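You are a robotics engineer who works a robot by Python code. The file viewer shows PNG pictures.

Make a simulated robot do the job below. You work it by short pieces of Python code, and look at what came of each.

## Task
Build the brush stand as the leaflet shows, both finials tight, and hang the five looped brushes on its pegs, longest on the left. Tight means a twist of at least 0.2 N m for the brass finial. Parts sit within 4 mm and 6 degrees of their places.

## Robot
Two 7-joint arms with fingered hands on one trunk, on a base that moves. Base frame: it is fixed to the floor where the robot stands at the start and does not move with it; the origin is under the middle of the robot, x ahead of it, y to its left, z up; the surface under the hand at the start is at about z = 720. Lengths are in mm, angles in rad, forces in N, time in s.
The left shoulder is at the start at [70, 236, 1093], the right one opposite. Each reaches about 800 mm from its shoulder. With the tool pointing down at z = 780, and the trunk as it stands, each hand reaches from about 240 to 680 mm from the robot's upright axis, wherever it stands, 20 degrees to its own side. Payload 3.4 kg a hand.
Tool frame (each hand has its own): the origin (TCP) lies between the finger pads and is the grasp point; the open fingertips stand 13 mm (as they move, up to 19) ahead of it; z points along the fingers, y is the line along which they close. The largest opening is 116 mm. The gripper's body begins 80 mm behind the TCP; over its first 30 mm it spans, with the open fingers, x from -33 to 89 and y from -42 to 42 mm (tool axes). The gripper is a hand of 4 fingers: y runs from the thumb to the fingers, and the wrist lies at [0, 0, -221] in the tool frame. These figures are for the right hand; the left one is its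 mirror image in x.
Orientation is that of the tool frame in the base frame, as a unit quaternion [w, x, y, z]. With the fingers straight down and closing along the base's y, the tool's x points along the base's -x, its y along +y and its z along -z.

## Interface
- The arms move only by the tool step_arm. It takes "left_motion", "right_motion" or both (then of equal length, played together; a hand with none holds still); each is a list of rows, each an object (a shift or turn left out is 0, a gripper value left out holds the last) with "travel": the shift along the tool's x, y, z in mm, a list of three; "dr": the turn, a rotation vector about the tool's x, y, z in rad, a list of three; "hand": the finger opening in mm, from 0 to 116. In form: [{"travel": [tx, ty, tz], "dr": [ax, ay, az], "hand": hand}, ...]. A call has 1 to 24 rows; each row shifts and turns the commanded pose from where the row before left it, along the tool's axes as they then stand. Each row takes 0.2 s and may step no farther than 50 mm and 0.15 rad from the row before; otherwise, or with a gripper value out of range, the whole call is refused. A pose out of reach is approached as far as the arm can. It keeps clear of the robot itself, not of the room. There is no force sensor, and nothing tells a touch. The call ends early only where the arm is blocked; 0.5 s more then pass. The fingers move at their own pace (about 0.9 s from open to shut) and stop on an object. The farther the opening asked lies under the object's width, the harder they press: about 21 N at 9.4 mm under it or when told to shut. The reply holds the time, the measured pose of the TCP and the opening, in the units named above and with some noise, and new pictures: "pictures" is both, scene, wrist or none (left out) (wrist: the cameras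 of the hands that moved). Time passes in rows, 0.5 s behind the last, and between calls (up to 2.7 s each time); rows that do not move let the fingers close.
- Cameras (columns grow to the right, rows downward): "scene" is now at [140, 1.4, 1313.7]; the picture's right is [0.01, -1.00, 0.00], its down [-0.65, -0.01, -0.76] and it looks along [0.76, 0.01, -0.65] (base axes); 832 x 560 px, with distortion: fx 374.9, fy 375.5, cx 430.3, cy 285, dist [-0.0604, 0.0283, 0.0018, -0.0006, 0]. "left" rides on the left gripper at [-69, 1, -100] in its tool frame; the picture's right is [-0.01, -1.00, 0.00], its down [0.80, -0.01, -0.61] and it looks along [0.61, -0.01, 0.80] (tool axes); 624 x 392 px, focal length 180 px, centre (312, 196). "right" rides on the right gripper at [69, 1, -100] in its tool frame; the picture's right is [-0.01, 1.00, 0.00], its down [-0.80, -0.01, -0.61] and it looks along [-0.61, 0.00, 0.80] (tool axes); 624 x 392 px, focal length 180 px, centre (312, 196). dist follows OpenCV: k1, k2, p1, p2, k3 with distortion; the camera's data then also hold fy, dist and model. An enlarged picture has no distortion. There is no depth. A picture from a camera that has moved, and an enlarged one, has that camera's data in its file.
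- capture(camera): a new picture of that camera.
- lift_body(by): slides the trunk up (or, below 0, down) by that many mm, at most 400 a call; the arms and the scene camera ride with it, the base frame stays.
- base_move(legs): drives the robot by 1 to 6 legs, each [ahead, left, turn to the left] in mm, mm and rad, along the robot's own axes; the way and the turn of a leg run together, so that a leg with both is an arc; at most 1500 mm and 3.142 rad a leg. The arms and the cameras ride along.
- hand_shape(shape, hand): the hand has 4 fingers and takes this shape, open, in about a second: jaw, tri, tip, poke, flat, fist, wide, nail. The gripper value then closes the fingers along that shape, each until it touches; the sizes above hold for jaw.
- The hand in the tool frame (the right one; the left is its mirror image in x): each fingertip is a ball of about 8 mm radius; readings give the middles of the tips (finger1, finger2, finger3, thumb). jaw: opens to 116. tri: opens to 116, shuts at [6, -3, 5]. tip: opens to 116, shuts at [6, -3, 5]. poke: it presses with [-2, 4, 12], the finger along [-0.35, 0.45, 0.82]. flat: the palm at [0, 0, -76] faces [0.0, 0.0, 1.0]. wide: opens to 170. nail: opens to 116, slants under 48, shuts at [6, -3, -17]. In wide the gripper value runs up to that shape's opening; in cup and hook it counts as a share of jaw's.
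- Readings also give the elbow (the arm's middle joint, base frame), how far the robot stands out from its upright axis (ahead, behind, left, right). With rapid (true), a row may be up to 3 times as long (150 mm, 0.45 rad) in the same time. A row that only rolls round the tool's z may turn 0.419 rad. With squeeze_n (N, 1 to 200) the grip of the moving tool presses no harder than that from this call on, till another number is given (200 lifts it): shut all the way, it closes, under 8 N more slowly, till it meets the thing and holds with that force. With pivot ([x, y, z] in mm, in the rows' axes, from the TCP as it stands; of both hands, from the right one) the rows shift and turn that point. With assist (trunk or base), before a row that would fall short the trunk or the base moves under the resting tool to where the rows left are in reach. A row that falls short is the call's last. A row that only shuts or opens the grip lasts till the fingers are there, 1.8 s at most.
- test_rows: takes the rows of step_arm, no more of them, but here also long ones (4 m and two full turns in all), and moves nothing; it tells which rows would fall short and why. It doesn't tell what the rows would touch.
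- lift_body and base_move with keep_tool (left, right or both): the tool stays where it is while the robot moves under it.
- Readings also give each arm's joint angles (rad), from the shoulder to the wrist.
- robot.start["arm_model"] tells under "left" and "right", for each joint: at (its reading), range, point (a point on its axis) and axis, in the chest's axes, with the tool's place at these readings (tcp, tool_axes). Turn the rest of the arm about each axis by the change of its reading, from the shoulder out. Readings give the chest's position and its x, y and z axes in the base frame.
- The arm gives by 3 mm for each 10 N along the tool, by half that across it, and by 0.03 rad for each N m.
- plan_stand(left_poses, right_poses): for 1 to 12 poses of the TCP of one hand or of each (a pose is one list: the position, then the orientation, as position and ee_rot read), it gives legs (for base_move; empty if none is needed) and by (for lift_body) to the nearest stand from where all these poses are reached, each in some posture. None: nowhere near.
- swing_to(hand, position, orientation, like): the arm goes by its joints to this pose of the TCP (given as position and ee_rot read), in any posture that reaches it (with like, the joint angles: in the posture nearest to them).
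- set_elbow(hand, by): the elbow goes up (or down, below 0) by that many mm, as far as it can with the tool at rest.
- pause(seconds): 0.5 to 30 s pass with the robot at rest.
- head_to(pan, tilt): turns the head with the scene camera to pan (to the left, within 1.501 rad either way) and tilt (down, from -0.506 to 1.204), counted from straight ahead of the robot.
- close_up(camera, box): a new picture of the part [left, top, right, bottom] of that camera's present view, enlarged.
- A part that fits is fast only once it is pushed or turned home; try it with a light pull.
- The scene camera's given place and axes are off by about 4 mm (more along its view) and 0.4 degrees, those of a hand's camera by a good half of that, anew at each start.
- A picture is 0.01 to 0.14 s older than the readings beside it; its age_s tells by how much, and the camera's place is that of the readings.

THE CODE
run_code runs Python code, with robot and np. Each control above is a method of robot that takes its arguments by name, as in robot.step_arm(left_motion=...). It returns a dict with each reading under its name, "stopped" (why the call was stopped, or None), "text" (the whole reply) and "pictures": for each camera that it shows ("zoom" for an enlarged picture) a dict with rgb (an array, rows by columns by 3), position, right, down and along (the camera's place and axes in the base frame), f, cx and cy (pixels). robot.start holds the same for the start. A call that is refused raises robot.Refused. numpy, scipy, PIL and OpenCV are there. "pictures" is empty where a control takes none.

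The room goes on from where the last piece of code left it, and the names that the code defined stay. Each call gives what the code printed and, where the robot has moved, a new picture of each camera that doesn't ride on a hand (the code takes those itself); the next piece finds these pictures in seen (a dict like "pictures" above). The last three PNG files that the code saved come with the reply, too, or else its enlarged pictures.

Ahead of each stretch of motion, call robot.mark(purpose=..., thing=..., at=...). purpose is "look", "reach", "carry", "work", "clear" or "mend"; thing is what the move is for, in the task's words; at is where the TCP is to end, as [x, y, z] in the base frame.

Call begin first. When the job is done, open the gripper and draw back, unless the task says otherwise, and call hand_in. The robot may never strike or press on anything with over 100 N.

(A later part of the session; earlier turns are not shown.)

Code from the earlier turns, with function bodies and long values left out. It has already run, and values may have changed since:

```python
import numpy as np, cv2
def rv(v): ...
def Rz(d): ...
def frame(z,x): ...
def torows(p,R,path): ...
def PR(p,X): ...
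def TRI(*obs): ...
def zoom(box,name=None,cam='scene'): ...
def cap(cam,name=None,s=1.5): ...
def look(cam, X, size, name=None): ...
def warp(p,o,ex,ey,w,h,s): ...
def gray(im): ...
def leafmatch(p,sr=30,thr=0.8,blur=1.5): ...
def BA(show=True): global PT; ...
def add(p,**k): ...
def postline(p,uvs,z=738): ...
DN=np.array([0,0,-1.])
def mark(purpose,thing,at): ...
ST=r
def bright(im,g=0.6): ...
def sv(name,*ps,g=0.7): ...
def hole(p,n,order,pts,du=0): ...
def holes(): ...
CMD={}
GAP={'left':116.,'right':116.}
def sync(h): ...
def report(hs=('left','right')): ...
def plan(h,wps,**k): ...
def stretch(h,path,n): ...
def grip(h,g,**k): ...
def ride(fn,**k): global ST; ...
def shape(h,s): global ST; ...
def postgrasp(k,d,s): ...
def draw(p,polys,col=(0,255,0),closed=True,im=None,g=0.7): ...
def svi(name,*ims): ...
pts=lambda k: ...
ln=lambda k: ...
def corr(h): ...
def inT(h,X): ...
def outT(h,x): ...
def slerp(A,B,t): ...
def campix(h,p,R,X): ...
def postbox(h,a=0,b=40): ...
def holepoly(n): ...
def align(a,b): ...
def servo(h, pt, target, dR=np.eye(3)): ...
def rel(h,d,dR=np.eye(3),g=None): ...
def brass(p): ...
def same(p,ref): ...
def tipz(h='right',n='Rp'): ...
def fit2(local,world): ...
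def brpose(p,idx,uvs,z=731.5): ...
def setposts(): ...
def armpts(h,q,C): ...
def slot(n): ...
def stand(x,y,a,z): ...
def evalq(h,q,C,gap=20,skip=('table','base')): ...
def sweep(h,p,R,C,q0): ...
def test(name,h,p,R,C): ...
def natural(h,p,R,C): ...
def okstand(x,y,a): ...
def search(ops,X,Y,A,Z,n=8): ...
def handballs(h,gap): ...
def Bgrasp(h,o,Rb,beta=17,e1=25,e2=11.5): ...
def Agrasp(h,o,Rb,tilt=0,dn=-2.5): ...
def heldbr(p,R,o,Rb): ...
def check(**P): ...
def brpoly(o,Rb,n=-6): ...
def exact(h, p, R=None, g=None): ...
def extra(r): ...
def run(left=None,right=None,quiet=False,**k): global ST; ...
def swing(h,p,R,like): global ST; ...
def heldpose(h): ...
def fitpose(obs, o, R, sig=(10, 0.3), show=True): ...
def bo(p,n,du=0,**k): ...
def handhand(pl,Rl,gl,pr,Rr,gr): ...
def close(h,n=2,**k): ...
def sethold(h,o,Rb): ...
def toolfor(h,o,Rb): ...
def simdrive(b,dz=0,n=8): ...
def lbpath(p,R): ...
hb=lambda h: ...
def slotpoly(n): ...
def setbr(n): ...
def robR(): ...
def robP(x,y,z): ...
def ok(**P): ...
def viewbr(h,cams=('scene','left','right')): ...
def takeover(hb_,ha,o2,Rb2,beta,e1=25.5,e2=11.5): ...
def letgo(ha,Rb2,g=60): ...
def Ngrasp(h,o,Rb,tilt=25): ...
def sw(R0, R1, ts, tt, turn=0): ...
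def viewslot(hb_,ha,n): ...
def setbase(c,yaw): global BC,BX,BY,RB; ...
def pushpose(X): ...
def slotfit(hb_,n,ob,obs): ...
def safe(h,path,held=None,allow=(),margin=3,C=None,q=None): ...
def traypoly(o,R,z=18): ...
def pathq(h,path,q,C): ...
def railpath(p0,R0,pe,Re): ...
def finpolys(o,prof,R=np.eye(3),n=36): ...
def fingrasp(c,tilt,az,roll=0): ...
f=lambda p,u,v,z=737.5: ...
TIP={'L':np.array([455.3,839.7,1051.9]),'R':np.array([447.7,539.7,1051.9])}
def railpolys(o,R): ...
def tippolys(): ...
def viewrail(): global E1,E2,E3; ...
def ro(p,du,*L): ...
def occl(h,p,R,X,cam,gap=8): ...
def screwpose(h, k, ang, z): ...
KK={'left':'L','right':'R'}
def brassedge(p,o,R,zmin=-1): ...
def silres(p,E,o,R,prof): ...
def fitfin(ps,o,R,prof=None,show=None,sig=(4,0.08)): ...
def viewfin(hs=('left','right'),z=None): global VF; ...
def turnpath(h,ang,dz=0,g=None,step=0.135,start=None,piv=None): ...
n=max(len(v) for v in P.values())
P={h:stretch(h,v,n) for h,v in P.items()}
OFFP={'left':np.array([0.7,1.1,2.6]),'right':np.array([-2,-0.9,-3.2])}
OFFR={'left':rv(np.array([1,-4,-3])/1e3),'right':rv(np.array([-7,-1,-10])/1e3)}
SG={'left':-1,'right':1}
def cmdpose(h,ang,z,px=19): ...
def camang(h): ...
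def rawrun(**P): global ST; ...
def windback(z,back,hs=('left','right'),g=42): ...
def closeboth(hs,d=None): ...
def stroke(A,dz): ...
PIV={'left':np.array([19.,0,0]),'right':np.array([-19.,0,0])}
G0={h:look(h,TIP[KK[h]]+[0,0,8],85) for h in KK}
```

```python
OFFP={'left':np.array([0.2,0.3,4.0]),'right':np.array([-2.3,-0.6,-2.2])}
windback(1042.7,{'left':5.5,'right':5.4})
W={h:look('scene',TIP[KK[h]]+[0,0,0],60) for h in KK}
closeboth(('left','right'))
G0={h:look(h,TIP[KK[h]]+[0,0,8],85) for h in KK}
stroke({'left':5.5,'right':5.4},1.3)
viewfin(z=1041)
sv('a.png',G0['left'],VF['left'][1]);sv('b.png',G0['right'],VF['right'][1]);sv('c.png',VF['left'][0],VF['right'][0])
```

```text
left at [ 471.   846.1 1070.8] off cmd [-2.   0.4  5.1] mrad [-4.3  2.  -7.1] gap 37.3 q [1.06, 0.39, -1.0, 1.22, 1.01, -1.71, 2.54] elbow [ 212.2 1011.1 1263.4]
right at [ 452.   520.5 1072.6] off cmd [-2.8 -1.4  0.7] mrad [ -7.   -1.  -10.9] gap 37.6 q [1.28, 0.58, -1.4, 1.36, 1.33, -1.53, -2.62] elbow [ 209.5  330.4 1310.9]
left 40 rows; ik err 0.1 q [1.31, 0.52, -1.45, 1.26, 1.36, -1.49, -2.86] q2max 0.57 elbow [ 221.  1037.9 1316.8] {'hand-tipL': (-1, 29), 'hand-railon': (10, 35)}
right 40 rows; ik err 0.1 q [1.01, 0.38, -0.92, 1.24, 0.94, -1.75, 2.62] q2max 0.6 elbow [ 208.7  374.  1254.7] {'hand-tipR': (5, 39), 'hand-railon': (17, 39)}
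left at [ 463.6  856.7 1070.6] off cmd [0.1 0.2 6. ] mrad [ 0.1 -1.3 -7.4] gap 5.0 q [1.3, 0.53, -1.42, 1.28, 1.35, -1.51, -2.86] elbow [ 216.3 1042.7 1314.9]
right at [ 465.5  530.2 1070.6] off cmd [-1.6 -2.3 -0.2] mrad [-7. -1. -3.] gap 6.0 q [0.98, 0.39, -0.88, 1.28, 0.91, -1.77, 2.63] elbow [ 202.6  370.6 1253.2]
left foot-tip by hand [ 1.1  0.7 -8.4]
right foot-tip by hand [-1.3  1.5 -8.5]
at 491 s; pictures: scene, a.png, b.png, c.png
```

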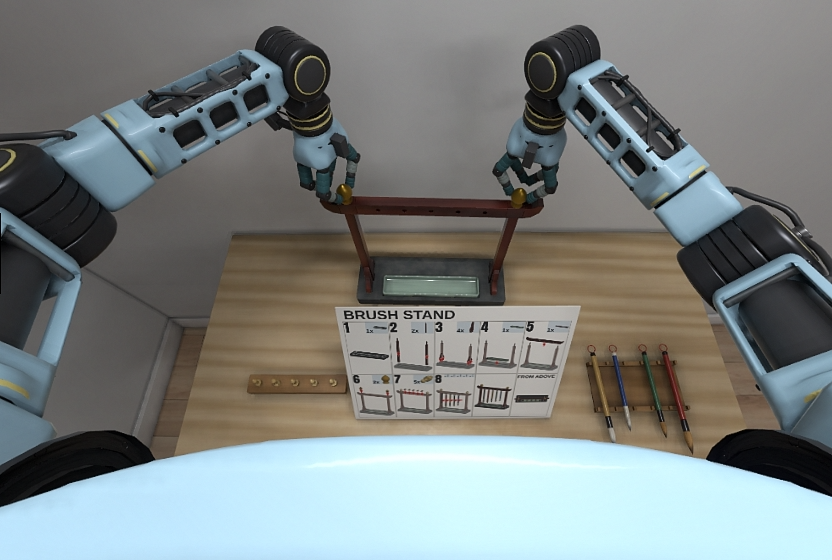

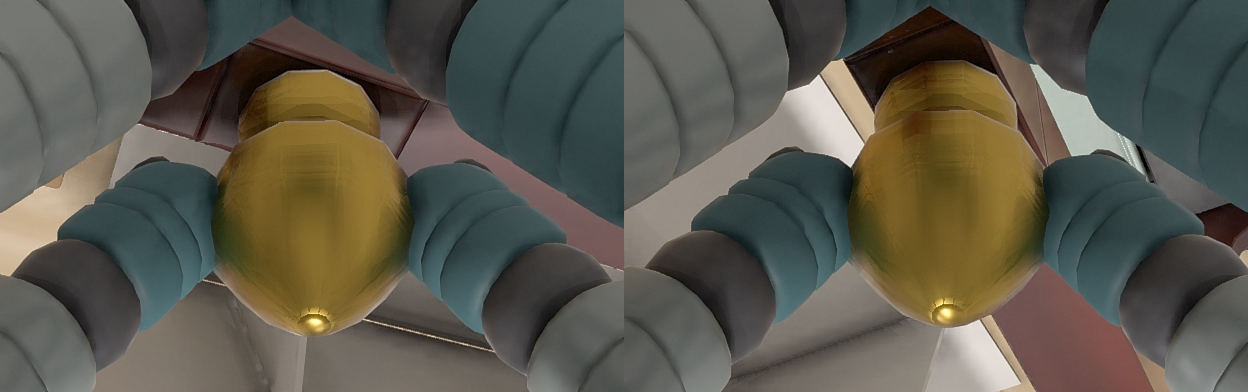

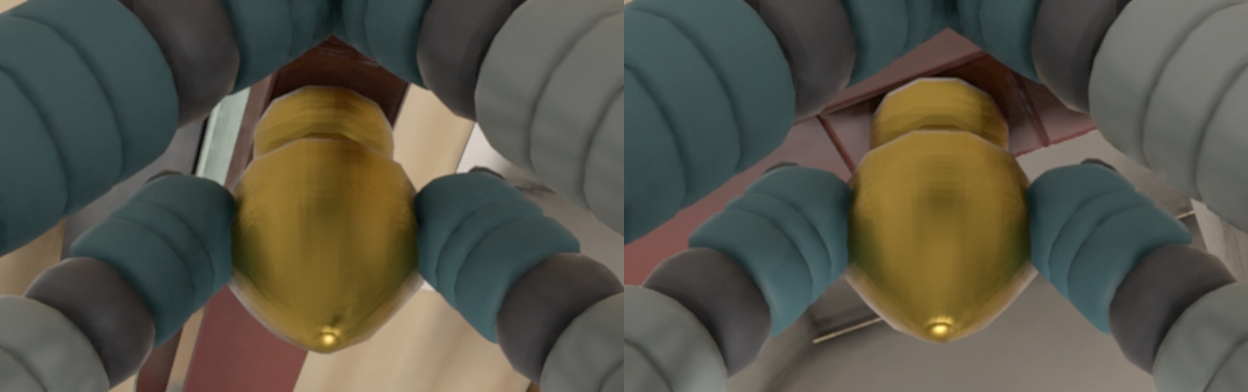

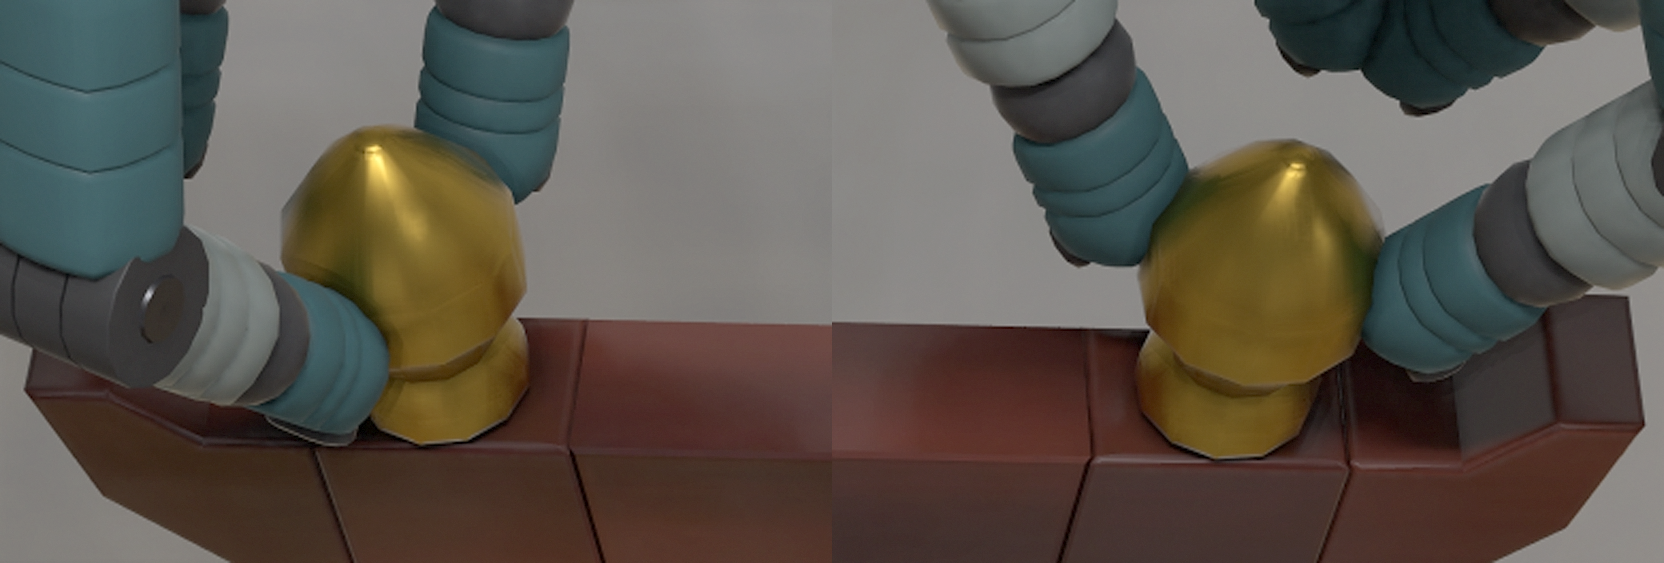

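```python
OFFP={'left':np.array([-0.4,0.3,5.6]),'right':np.array([-2.2,-1.5,0.0])}
windback(1041.3,{'left':5.5,'right':5.4})
W={h:look('scene',TIP[KK[h]]+[0,0,0],60) for h in KK}
closeboth(('left','right'))
def shot(): return {h:look(h,TIP[KK[h]]+[0,0,4],60) for h in KK}
G=[shot()]
stroke({'left':0.785,'right':0.785},1.0);G.append(shot())
sv('a.png',*[g['left'] for g in G]);sv('b.png',*[g['right'] for g in G]);sv('c.png',W['left'],W['right'])
```

```text
left at [ 473.3  845.8 1070. ] off cmd [-0.4  0.1  7.3] mrad [-3.3 -5.2 -9.7] gap 37.5 q [1.07, 0.39, -1.02, 1.21, 1.02, -1.69, 2.54] elbow [ 211.9 1009.5 1267.9]
right at [ 452.1  521.3 1068.2] off cmd [-2.5 -1.5 -0.1] mrad [-2.8  0.6 -6.4] gap 39.0 q [1.25, 0.57, -1.37, 1.36, 1.31, -1.53, -2.64] elbow [ 210.1  330.9 1311.3]
left 6 rows; ik err 0.1 q [1.12, 0.37, -1.12, 1.15, 1.08, -1.64, 1.79] q2max 0.37 elbow [ 219.7  999.9 1278.2] {'hand-tipL': (-3, 5), 'hand-railon': (8, 3)}
right 6 rows; ik err 0.1 q [1.21, 0.58, -1.32, 1.4, 1.27, -1.56, -1.84] q2max 0.58 elbow [ 206.7  327.7 1301.7] {'hand-tipR': (3, 5), 'hand-railon': (14, 5)}
left at [ 472.9  832.8 1069. ] off cmd [0.1 1.6 6.4] mrad [ 2.2 -1.5 -6.5] gap 4.3 q [1.11, 0.38, -1.09, 1.19, 1.06, -1.67, 1.8] elbow [ 214.8 1005.2 1278.2]
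right at [ 437.8  522.9 1067.4] off cmd [-2.5 -1.8 -0.8] mrad [-8.8 -0.1 -2.2] gap 5.5 q [1.21, 0.6, -1.34, 1.44, 1.27, -1.56, -1.82] elbow [ 204.2  323.3 1302.7]
at 505 s; pictures: scene, a.png, b.png, c.png
```

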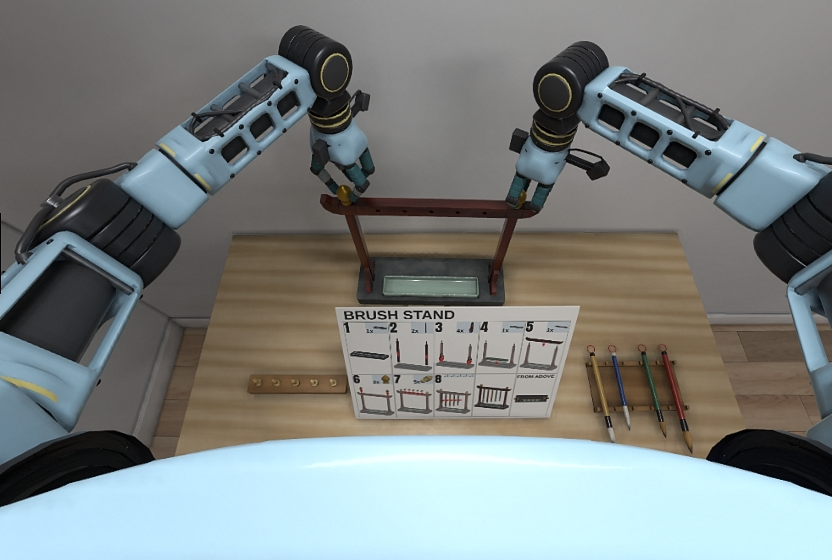

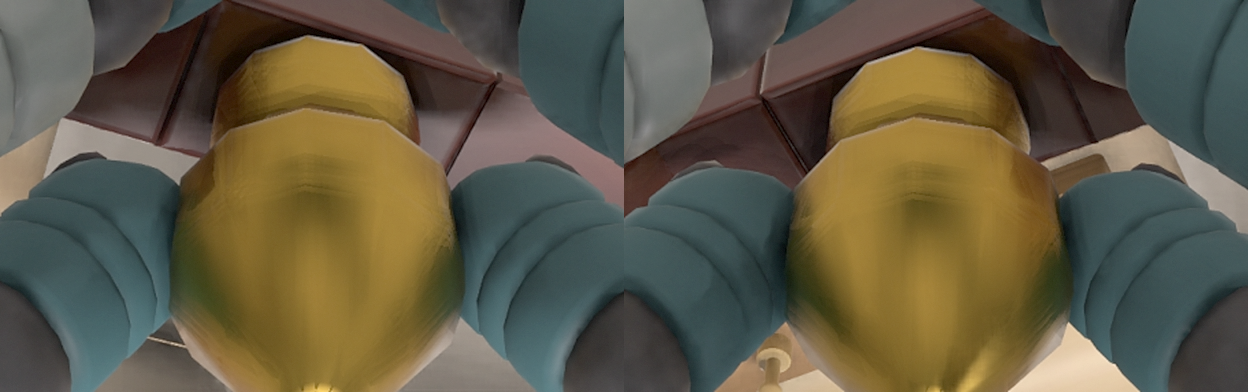

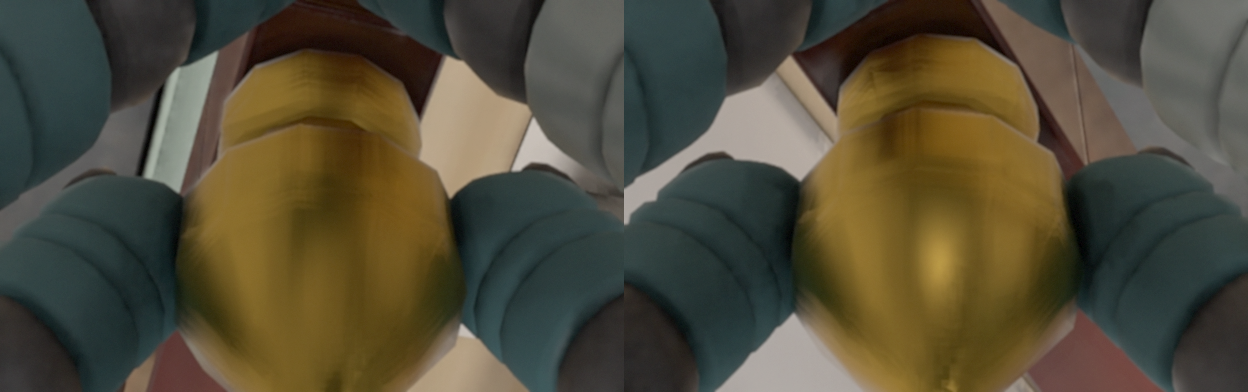

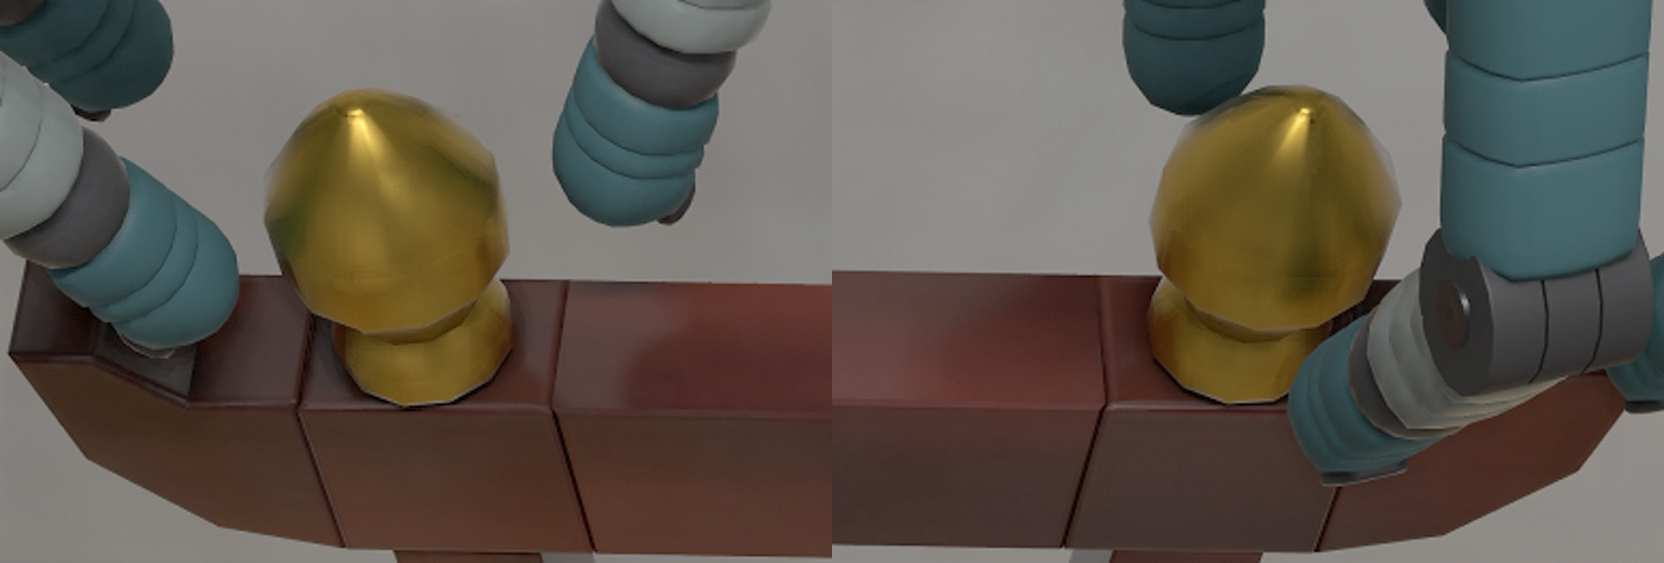

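```python
stroke({'left':1.83,'right':1.83},1.0);G.append(shot())
sv('a.png',*[g['left'] for g in G[-2:]]);sv('b.png',*[g['right'] for g in G[-2:]])
```

```text
left 14 rows; ik err 0.1 q [1.17, 0.47, -1.27, 1.33, 1.2, -1.59, 0.1] q2max 0.47 elbow [ 214.8 1025.8 1289.8] {'hand-tipL': (-3, 13), 'hand-railon': (8, 0)}
right 14 rows; ik err 0.2 q [1.12, 0.49, -1.2, 1.39, 1.16, -1.63, 0.02] q2max 0.58 elbow [ 209.2  349.9 1280.9] {'hand-tipR': (2, 12), 'hand-railon': (14, 13)}
left at [ 443.1  825.9 1067.5] off cmd [-0.2  0.9  5.1] mrad [ 2.1 -2.3 -7.6] gap 4.2 q [1.18, 0.49, -1.27, 1.38, 1.22, -1.6, 0.11] elbow [ 212.3 1032.3 1291.1]
right at [ 434.4  553.5 1068.7] off cmd [-1.8 -1.   0.6] mrad [-1.1 -0.  -2.8] gap 5.5 q [1.13, 0.51, -1.22, 1.44, 1.18, -1.63, 0.05] elbow [ 205.3  343.3 1283.7]
at 508 s; pictures: scene, a.png, b.png
```

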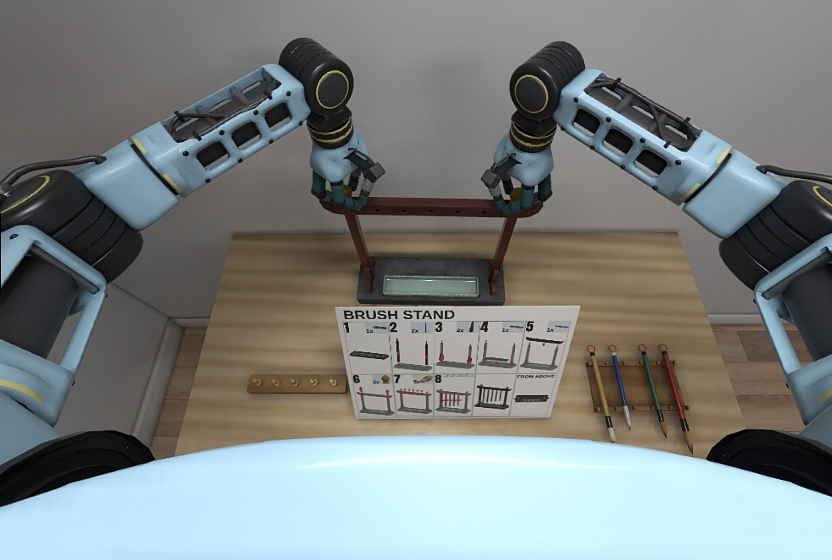

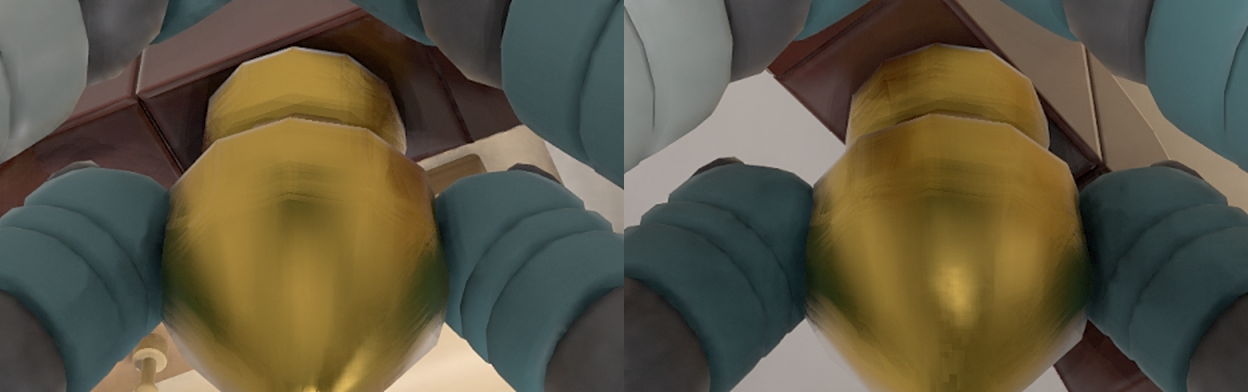

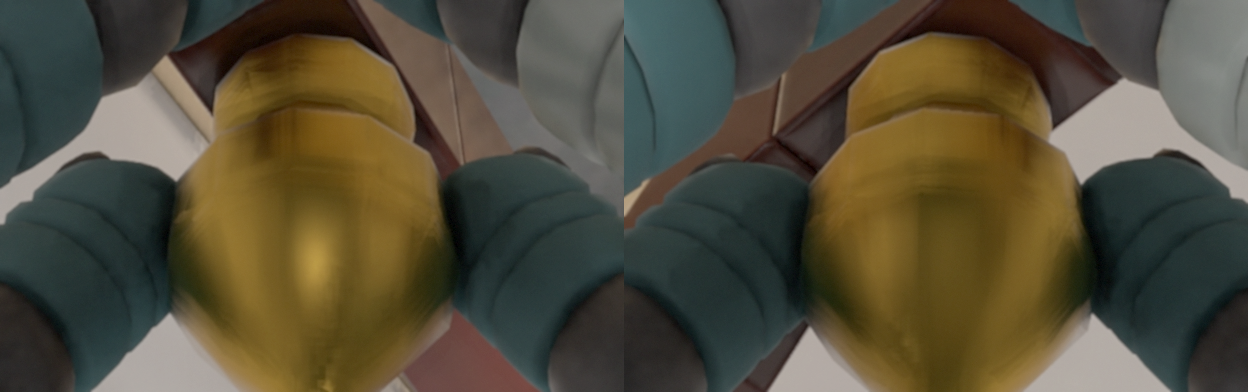

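```python
stroke({'left':1.31,'right':1.31},1.0);G.append(shot())
sv('a.png',*[g['left'] for g in G[-2:]]);sv('b.png',*[g['right'] for g in G[-2:]])
```

```text
left 10 rows; ik err 0.1 q [1.23, 0.56, -1.37, 1.39, 1.29, -1.53, -1.21] q2max 0.56 elbow [ 210.8 1048.4 1303.4] {'hand-tipL': (-3, 1), 'hand-railon': (8, 9)}
right 10 rows; ik err 0.1 q [1.09, 0.39, -1.09, 1.25, 1.07, -1.67, 1.24] q2max 0.48 elbow [ 215.6  374.  1270.9] {'hand-tipR': (2, 0), 'hand-railon': (14, 9)}
left at [ 437.7  849.5 1068.2] off cmd [-0.9  1.8  6. ] mrad [-1.6  3.6 -5.3] gap 4.2 q [1.23, 0.58, -1.36, 1.43, 1.29, -1.55, -1.2] elbow [ 203.3 1052.5 1305.3]
right at [ 457.5  555.3 1068.9] off cmd [-1.6 -2.3  1. ] mrad [-5.1  2.5  0.2] gap 5.5 q [1.08, 0.41, -1.09, 1.29, 1.06, -1.69, 1.26] elbow [ 213.7  369.2 1271.5]
at 511 s; pictures: scene, a.png, b.png
```

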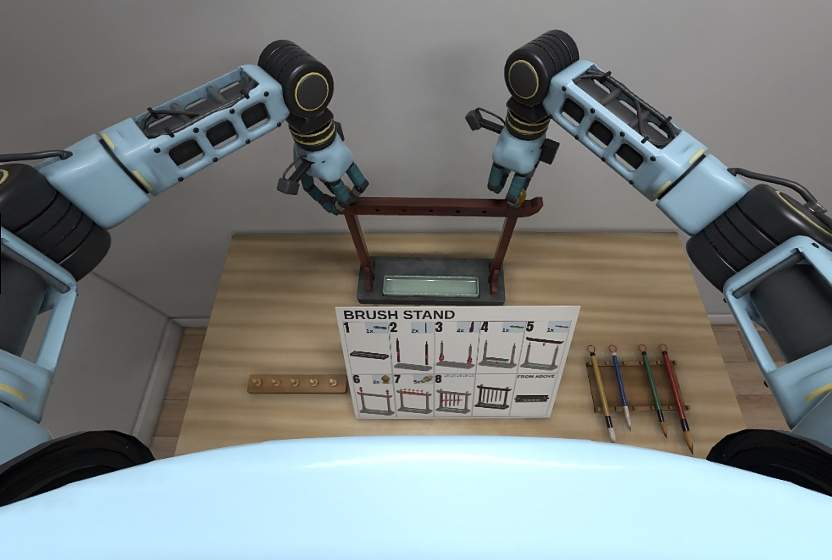

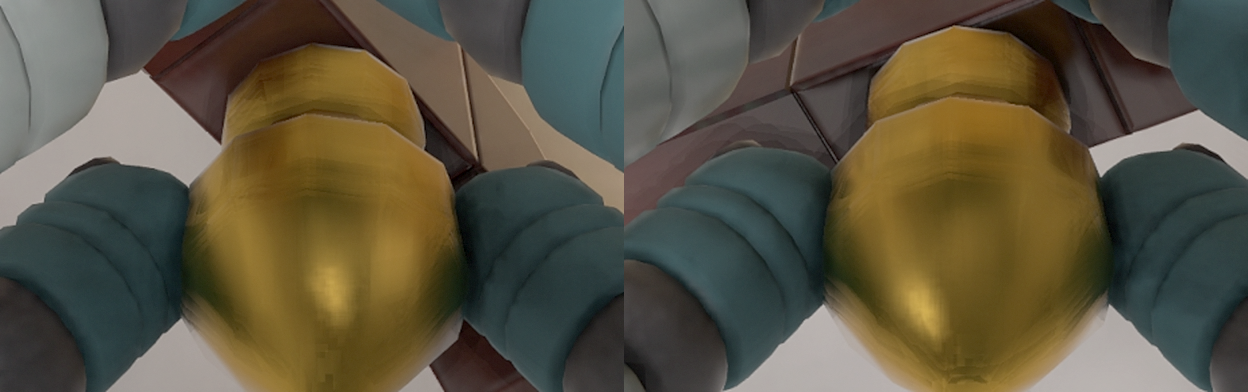

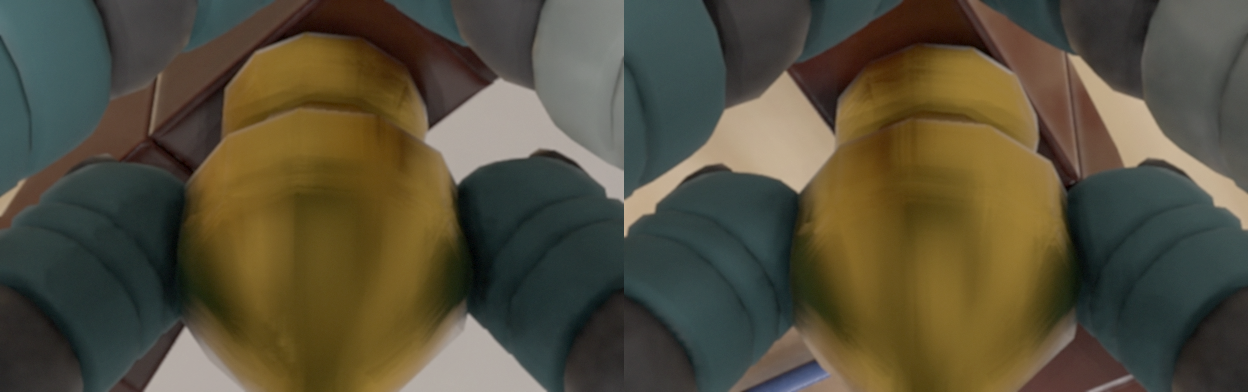

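```python
stroke({'left':1.55,'right':1.45},1.0);G.append(shot())
sv('a.png',*[g['left'] for g in G[-2:]]);sv('b.png',*[g['right'] for g in G[-2:]])
W={h:look('scene',TIP[KK[h]]+[0,0,-4],60) for h in KK};sv('c.png',W['left'],W['right'])
```

```text
left 12 rows; ik err 0.2 q [1.3, 0.51, -1.45, 1.25, 1.36, -1.49, -2.84] q2max 0.56 elbow [ 220.5 1036.9 1316.1] {'hand-tipL': (-3, 11), 'hand-railon': (8, 11)}
right 12 rows; ik err 0.1 q [1.0, 0.37, -0.9, 1.23, 0.92, -1.74, 2.58] q2max 0.39 elbow [ 207.6  377.1 1252.6] {'hand-tipR': (2, 0), 'hand-railon': (13, 3)}
left at [ 464.1  858.5 1068.1] off cmd [0.5 1.8 6.2] mrad [ -3.5  -4.1 -10.4] gap 4.2 q [1.29, 0.54, -1.42, 1.29, 1.34, -1.5, -2.84] elbow [ 218.3 1041.3 1321.5]
right at [ 466.2  531.8 1068.4] off cmd [-1.  -1.9  0.9] mrad [-5.6 -4.8  0.3] gap 5.5 q [0.98, 0.38, -0.89, 1.26, 0.91, -1.76, 2.6] elbow [ 204.4  374.9 1250.2]
at 514 s; pictures: scene, a.png, b.png, c.png
```

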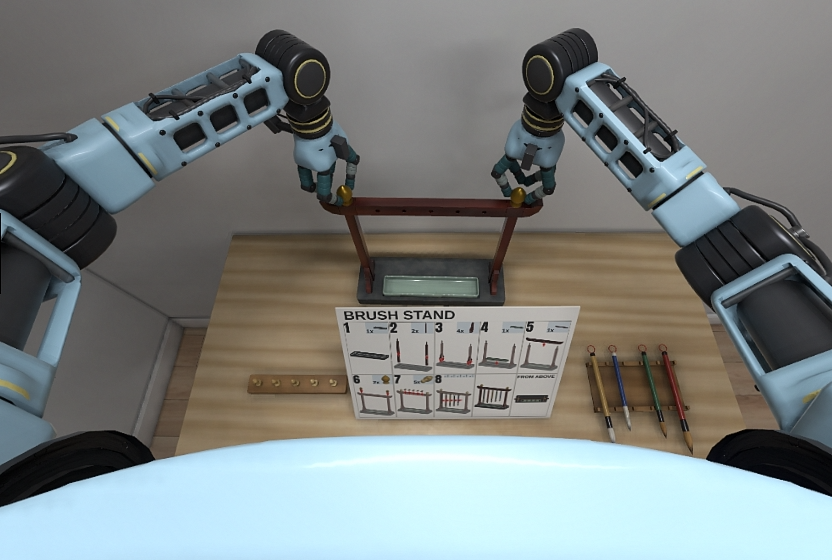

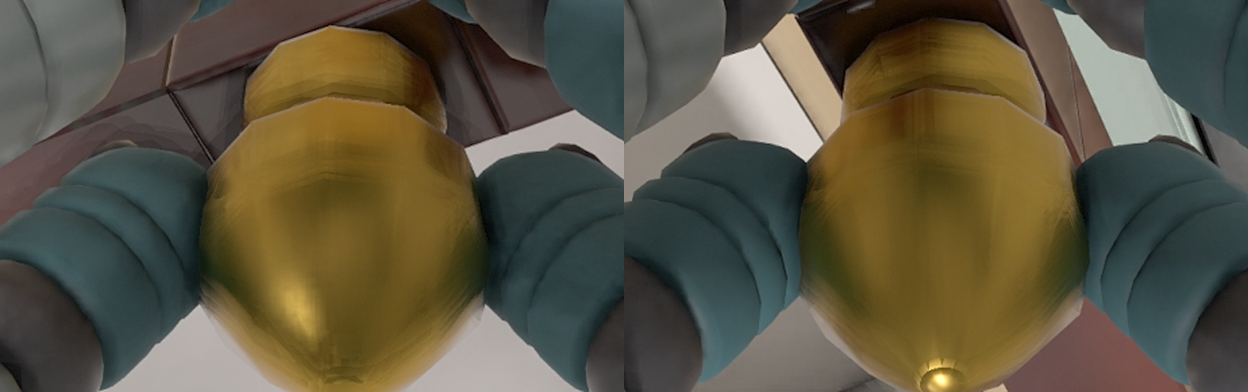

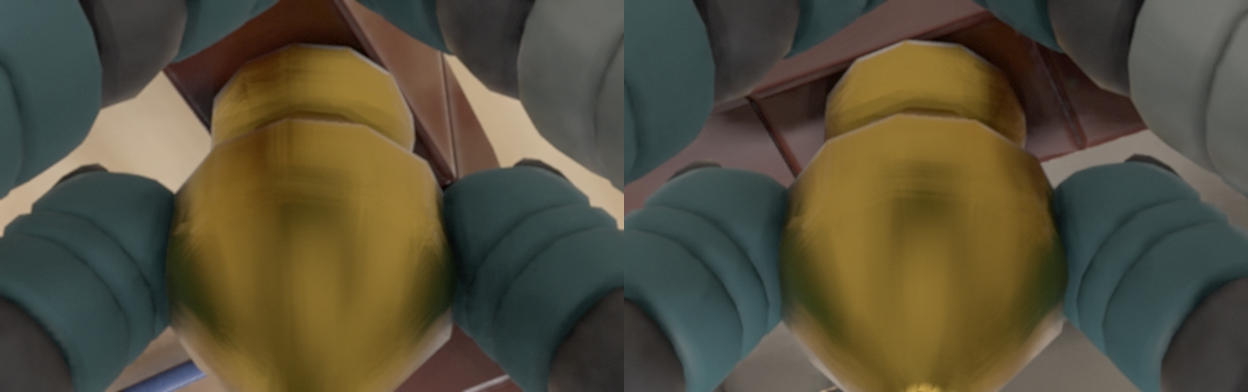

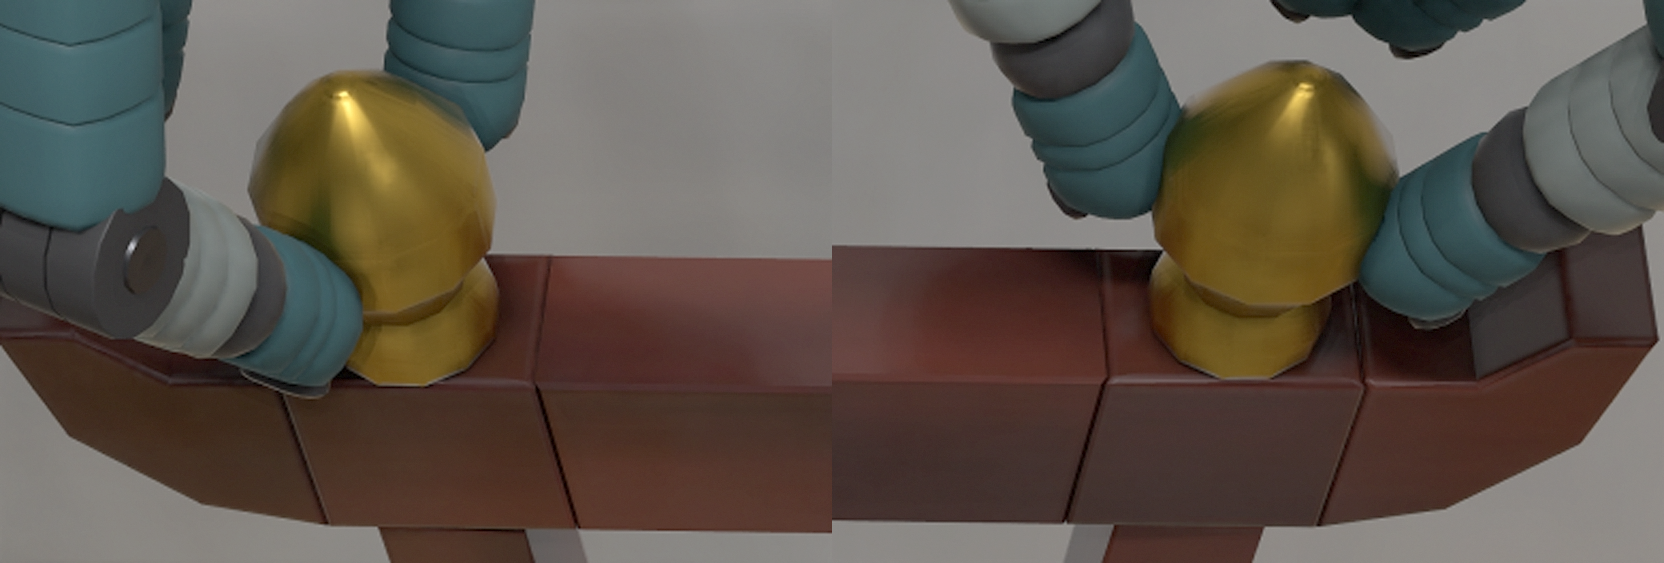

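```python
OFFP={'left':np.array([-0.2,1.2,6.0]),'right':np.array([-1.7,-1.7,0.5])};OFFR={'left':rv(np.array([-1,-2,-7])/1e3),'right':rv(np.array([-5,-1,-1])/1e3)}
mark('work','tighten both finials',CMD['left'][0])
windback(1040.7,{'left':3.2,'right':3.2})
closeboth(('left','right'))
G=[shot()];K0={h:cap(h) for h in KK}
stroke({'left':0.785,'right':0.785},0.5);G.append(shot())
sv('a.png',*[g['left'] for g in G[-2:]]);sv('b.png',*[g['right'] for g in G[-2:]]);print(ST['left_fingertips'],ST['right_fingertips'])
```

```text
left at [ 447.2  822.4 1068.2] off cmd [-1.3  1.5  6.5] mrad [-1.8 -3.8 -6.8] gap 35.0 q [1.16, 0.46, -1.24, 1.34, 1.18, -1.62, 0.44] elbow [ 214.  1022.8 1285. ]
right at [ 430.6  545.5 1068.7] off cmd [-0.9 -2.2  1.5] mrad [-2.4 -2.1 -1.5] gap 36.3 q [1.15, 0.55, -1.25, 1.47, 1.21, -1.61, -0.38] elbow [ 204.1  336.3 1288.1]
left 6 rows; ik err 0.1 q [1.18, 0.51, -1.31, 1.39, 1.23, -1.57, -0.33] q2max 0.51 elbow [ 213.6 1036.3 1292.7] {'hand-tipL': (-4, 1), 'hand-railon': (7, 0)}
right 6 rows; ik err 0.2 q [1.12, 0.46, -1.19, 1.37, 1.15, -1.64, 0.37] q2max 0.52 elbow [ 213.3  355.4 1278.8] {'hand-tipR': (2, 5), 'hand-railon': (13, 5)}
left at [ 438.   833.1 1069.6] off cmd [-0.   2.1  7.9] mrad [-3.8  0.9 -2.5] gap 9.1 q [1.2, 0.53, -1.31, 1.42, 1.25, -1.58, -0.32] elbow [ 210.6 1041.1 1298.3]
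right at [ 440.   557.1 1067.9] off cmd [-1.2 -1.4  0.7] mrad [-3.  -1.   1.2] gap 8.2 q [1.12, 0.48, -1.19, 1.39, 1.15, -1.64, 0.38] elbow [ 207.5  351.7 1282.2]
[[-19.6, 5.3, 2.7], [19.6, 19.0, 3.7], [19.8, -17.4, 3.7], [-19.3, -3.1, 1.8]] [[18.9, 5.7, 3.4], [-18.8, 18.3, 3.4], [-19.2, -19.0, 4.2], [19.9, -5.8, 2.8]]
at 527 s; pictures: scene, a.png, b.png
```

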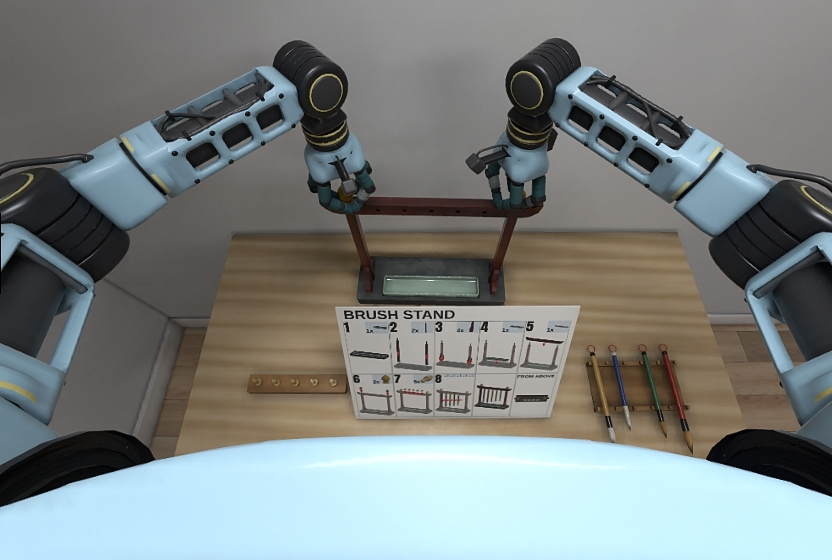

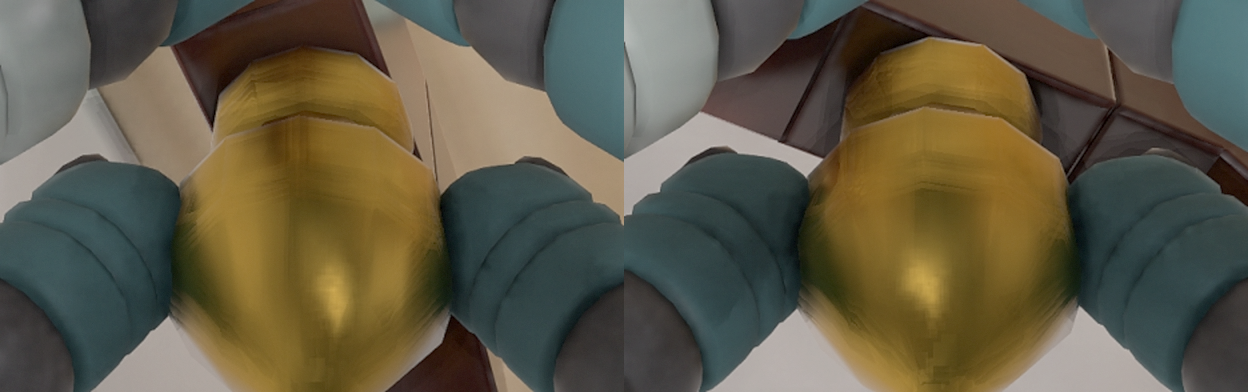

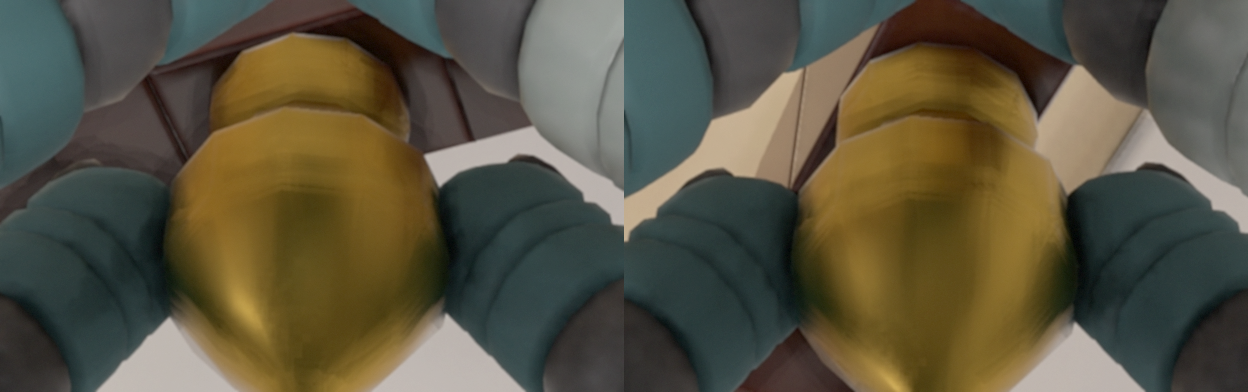

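```python
stroke({'left':0.785,'right':0.785},0.5);G.append(shot())
sv('a.png',*[g['left'] for g in G[-2:]]);sv('b.png',*[g['right'] for g in G[-2:]]);print(ST['left_fingertips'],ST['right_fingertips'])
```

```text
left 6 rows; ik err 0.1 q [1.23, 0.56, -1.38, 1.41, 1.29, -1.53, -1.12] q2max 0.56 elbow [ 211.5 1048.2 1303. ] {'hand-tipL': (-4, 0), 'hand-railon': (7, 0)}
right 6 rows; ik err 0.1 q [1.1, 0.4, -1.12, 1.27, 1.09, -1.67, 1.09] q2max 0.45 elbow [ 216.3  370.5 1272.5] {'hand-tipR': (2, 5), 'hand-railon': (13, 5)}
left at [ 437.6  846.9 1068.7] off cmd [-0.   1.4  7.1] mrad [-3.6 -0.9 -1.8] gap 9.1 q [1.22, 0.57, -1.35, 1.44, 1.28, -1.56, -1.11] elbow [ 208.8 1051.5 1303.7]
right at [ 454.8  557.  1068.3] off cmd [-0.9 -2.4  1.2] mrad [-2.4  0.1 -1.8] gap 8.2 q [1.08, 0.41, -1.09, 1.3, 1.07, -1.68, 1.09] elbow [ 212.7  366.9 1271.6]
[[-19.6, 5.3, 2.7], [19.6, 19.0, 3.7], [19.8, -17.4, 3.7], [-19.3, -3.1, 1.8]] [[18.9, 5.7, 3.4], [-18.8, 18.3, 3.4], [-19.2, -19.0, 4.2], [19.9, -5.8, 2.8]]
at 531 s; pictures: scene, a.png, b.png
```

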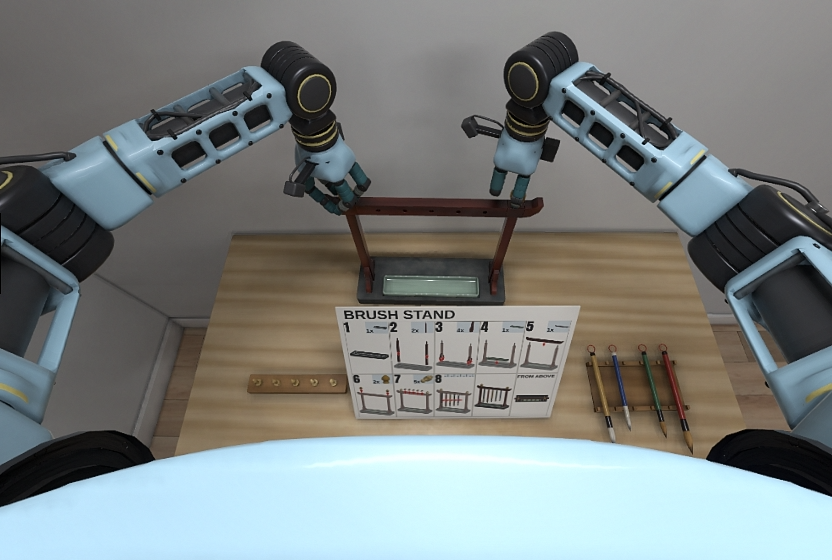

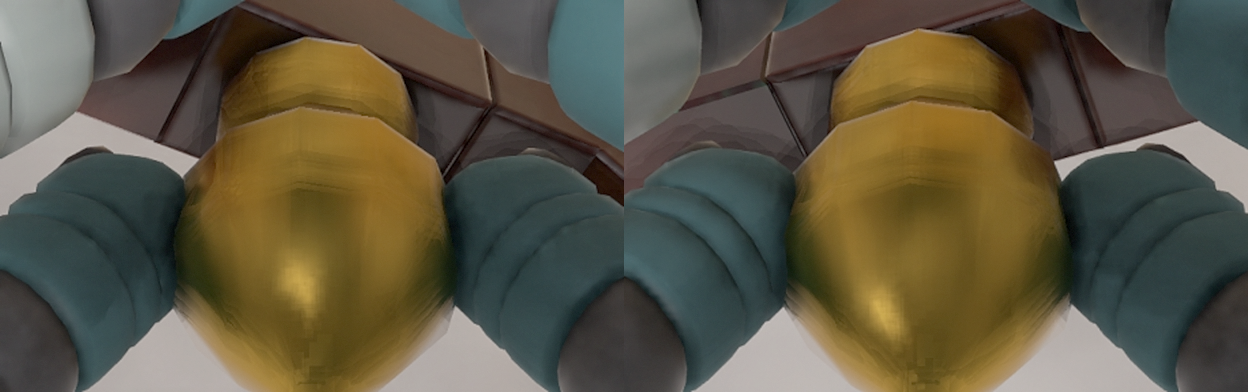

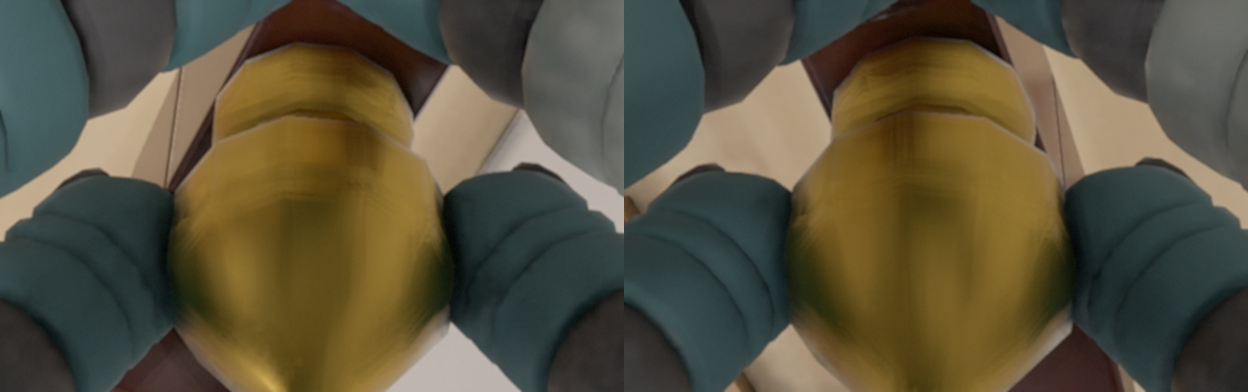

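```python
stroke({'left':1.31,'right':1.31},0.5);G.append(shot())
sv('a.png',*[g['left'] for g in G[-2:]]);sv('b.png',*[g['right'] for g in G[-2:]])
W2={h:look('scene',TIP[KK[h]]+[0,0,-4],60) for h in KK};sv('c.png',W2['left'],W2['right'])
```

```text
left 10 rows; ik err 0.2 q [1.28, 0.54, -1.43, 1.3, 1.34, -1.5, -2.5] q2max 0.57 elbow [ 217.6 1042.6 1313.1] {'hand-tipL': (-4, 0), 'hand-railon': (7, 0)}
right 10 rows; ik err 0.1 q [1.02, 0.36, -0.93, 1.22, 0.94, -1.73, 2.28] q2max 0.39 elbow [ 210.9  379.2 1255.7] {'hand-tipR': (1, 5), 'hand-railon': (13, 9)}
left at [ 457.9  858.8 1068.8] off cmd [0.5 1.2 7.3] mrad [-1.6 -3.9 -6.8] gap 9.1 q [1.29, 0.56, -1.42, 1.33, 1.34, -1.51, -2.5] elbow [ 217.2 1045.  1318.3]
right at [ 466.8  537.3 1067.9] off cmd [-1.6 -2.6  1. ] mrad [-7.7 -0.3 -0.8] gap 8.2 q [1.03, 0.38, -0.96, 1.25, 0.96, -1.74, 2.3] elbow [ 206.9  374.3 1258.3]
at 537 s; pictures: scene, a.png, b.png, c.png
```

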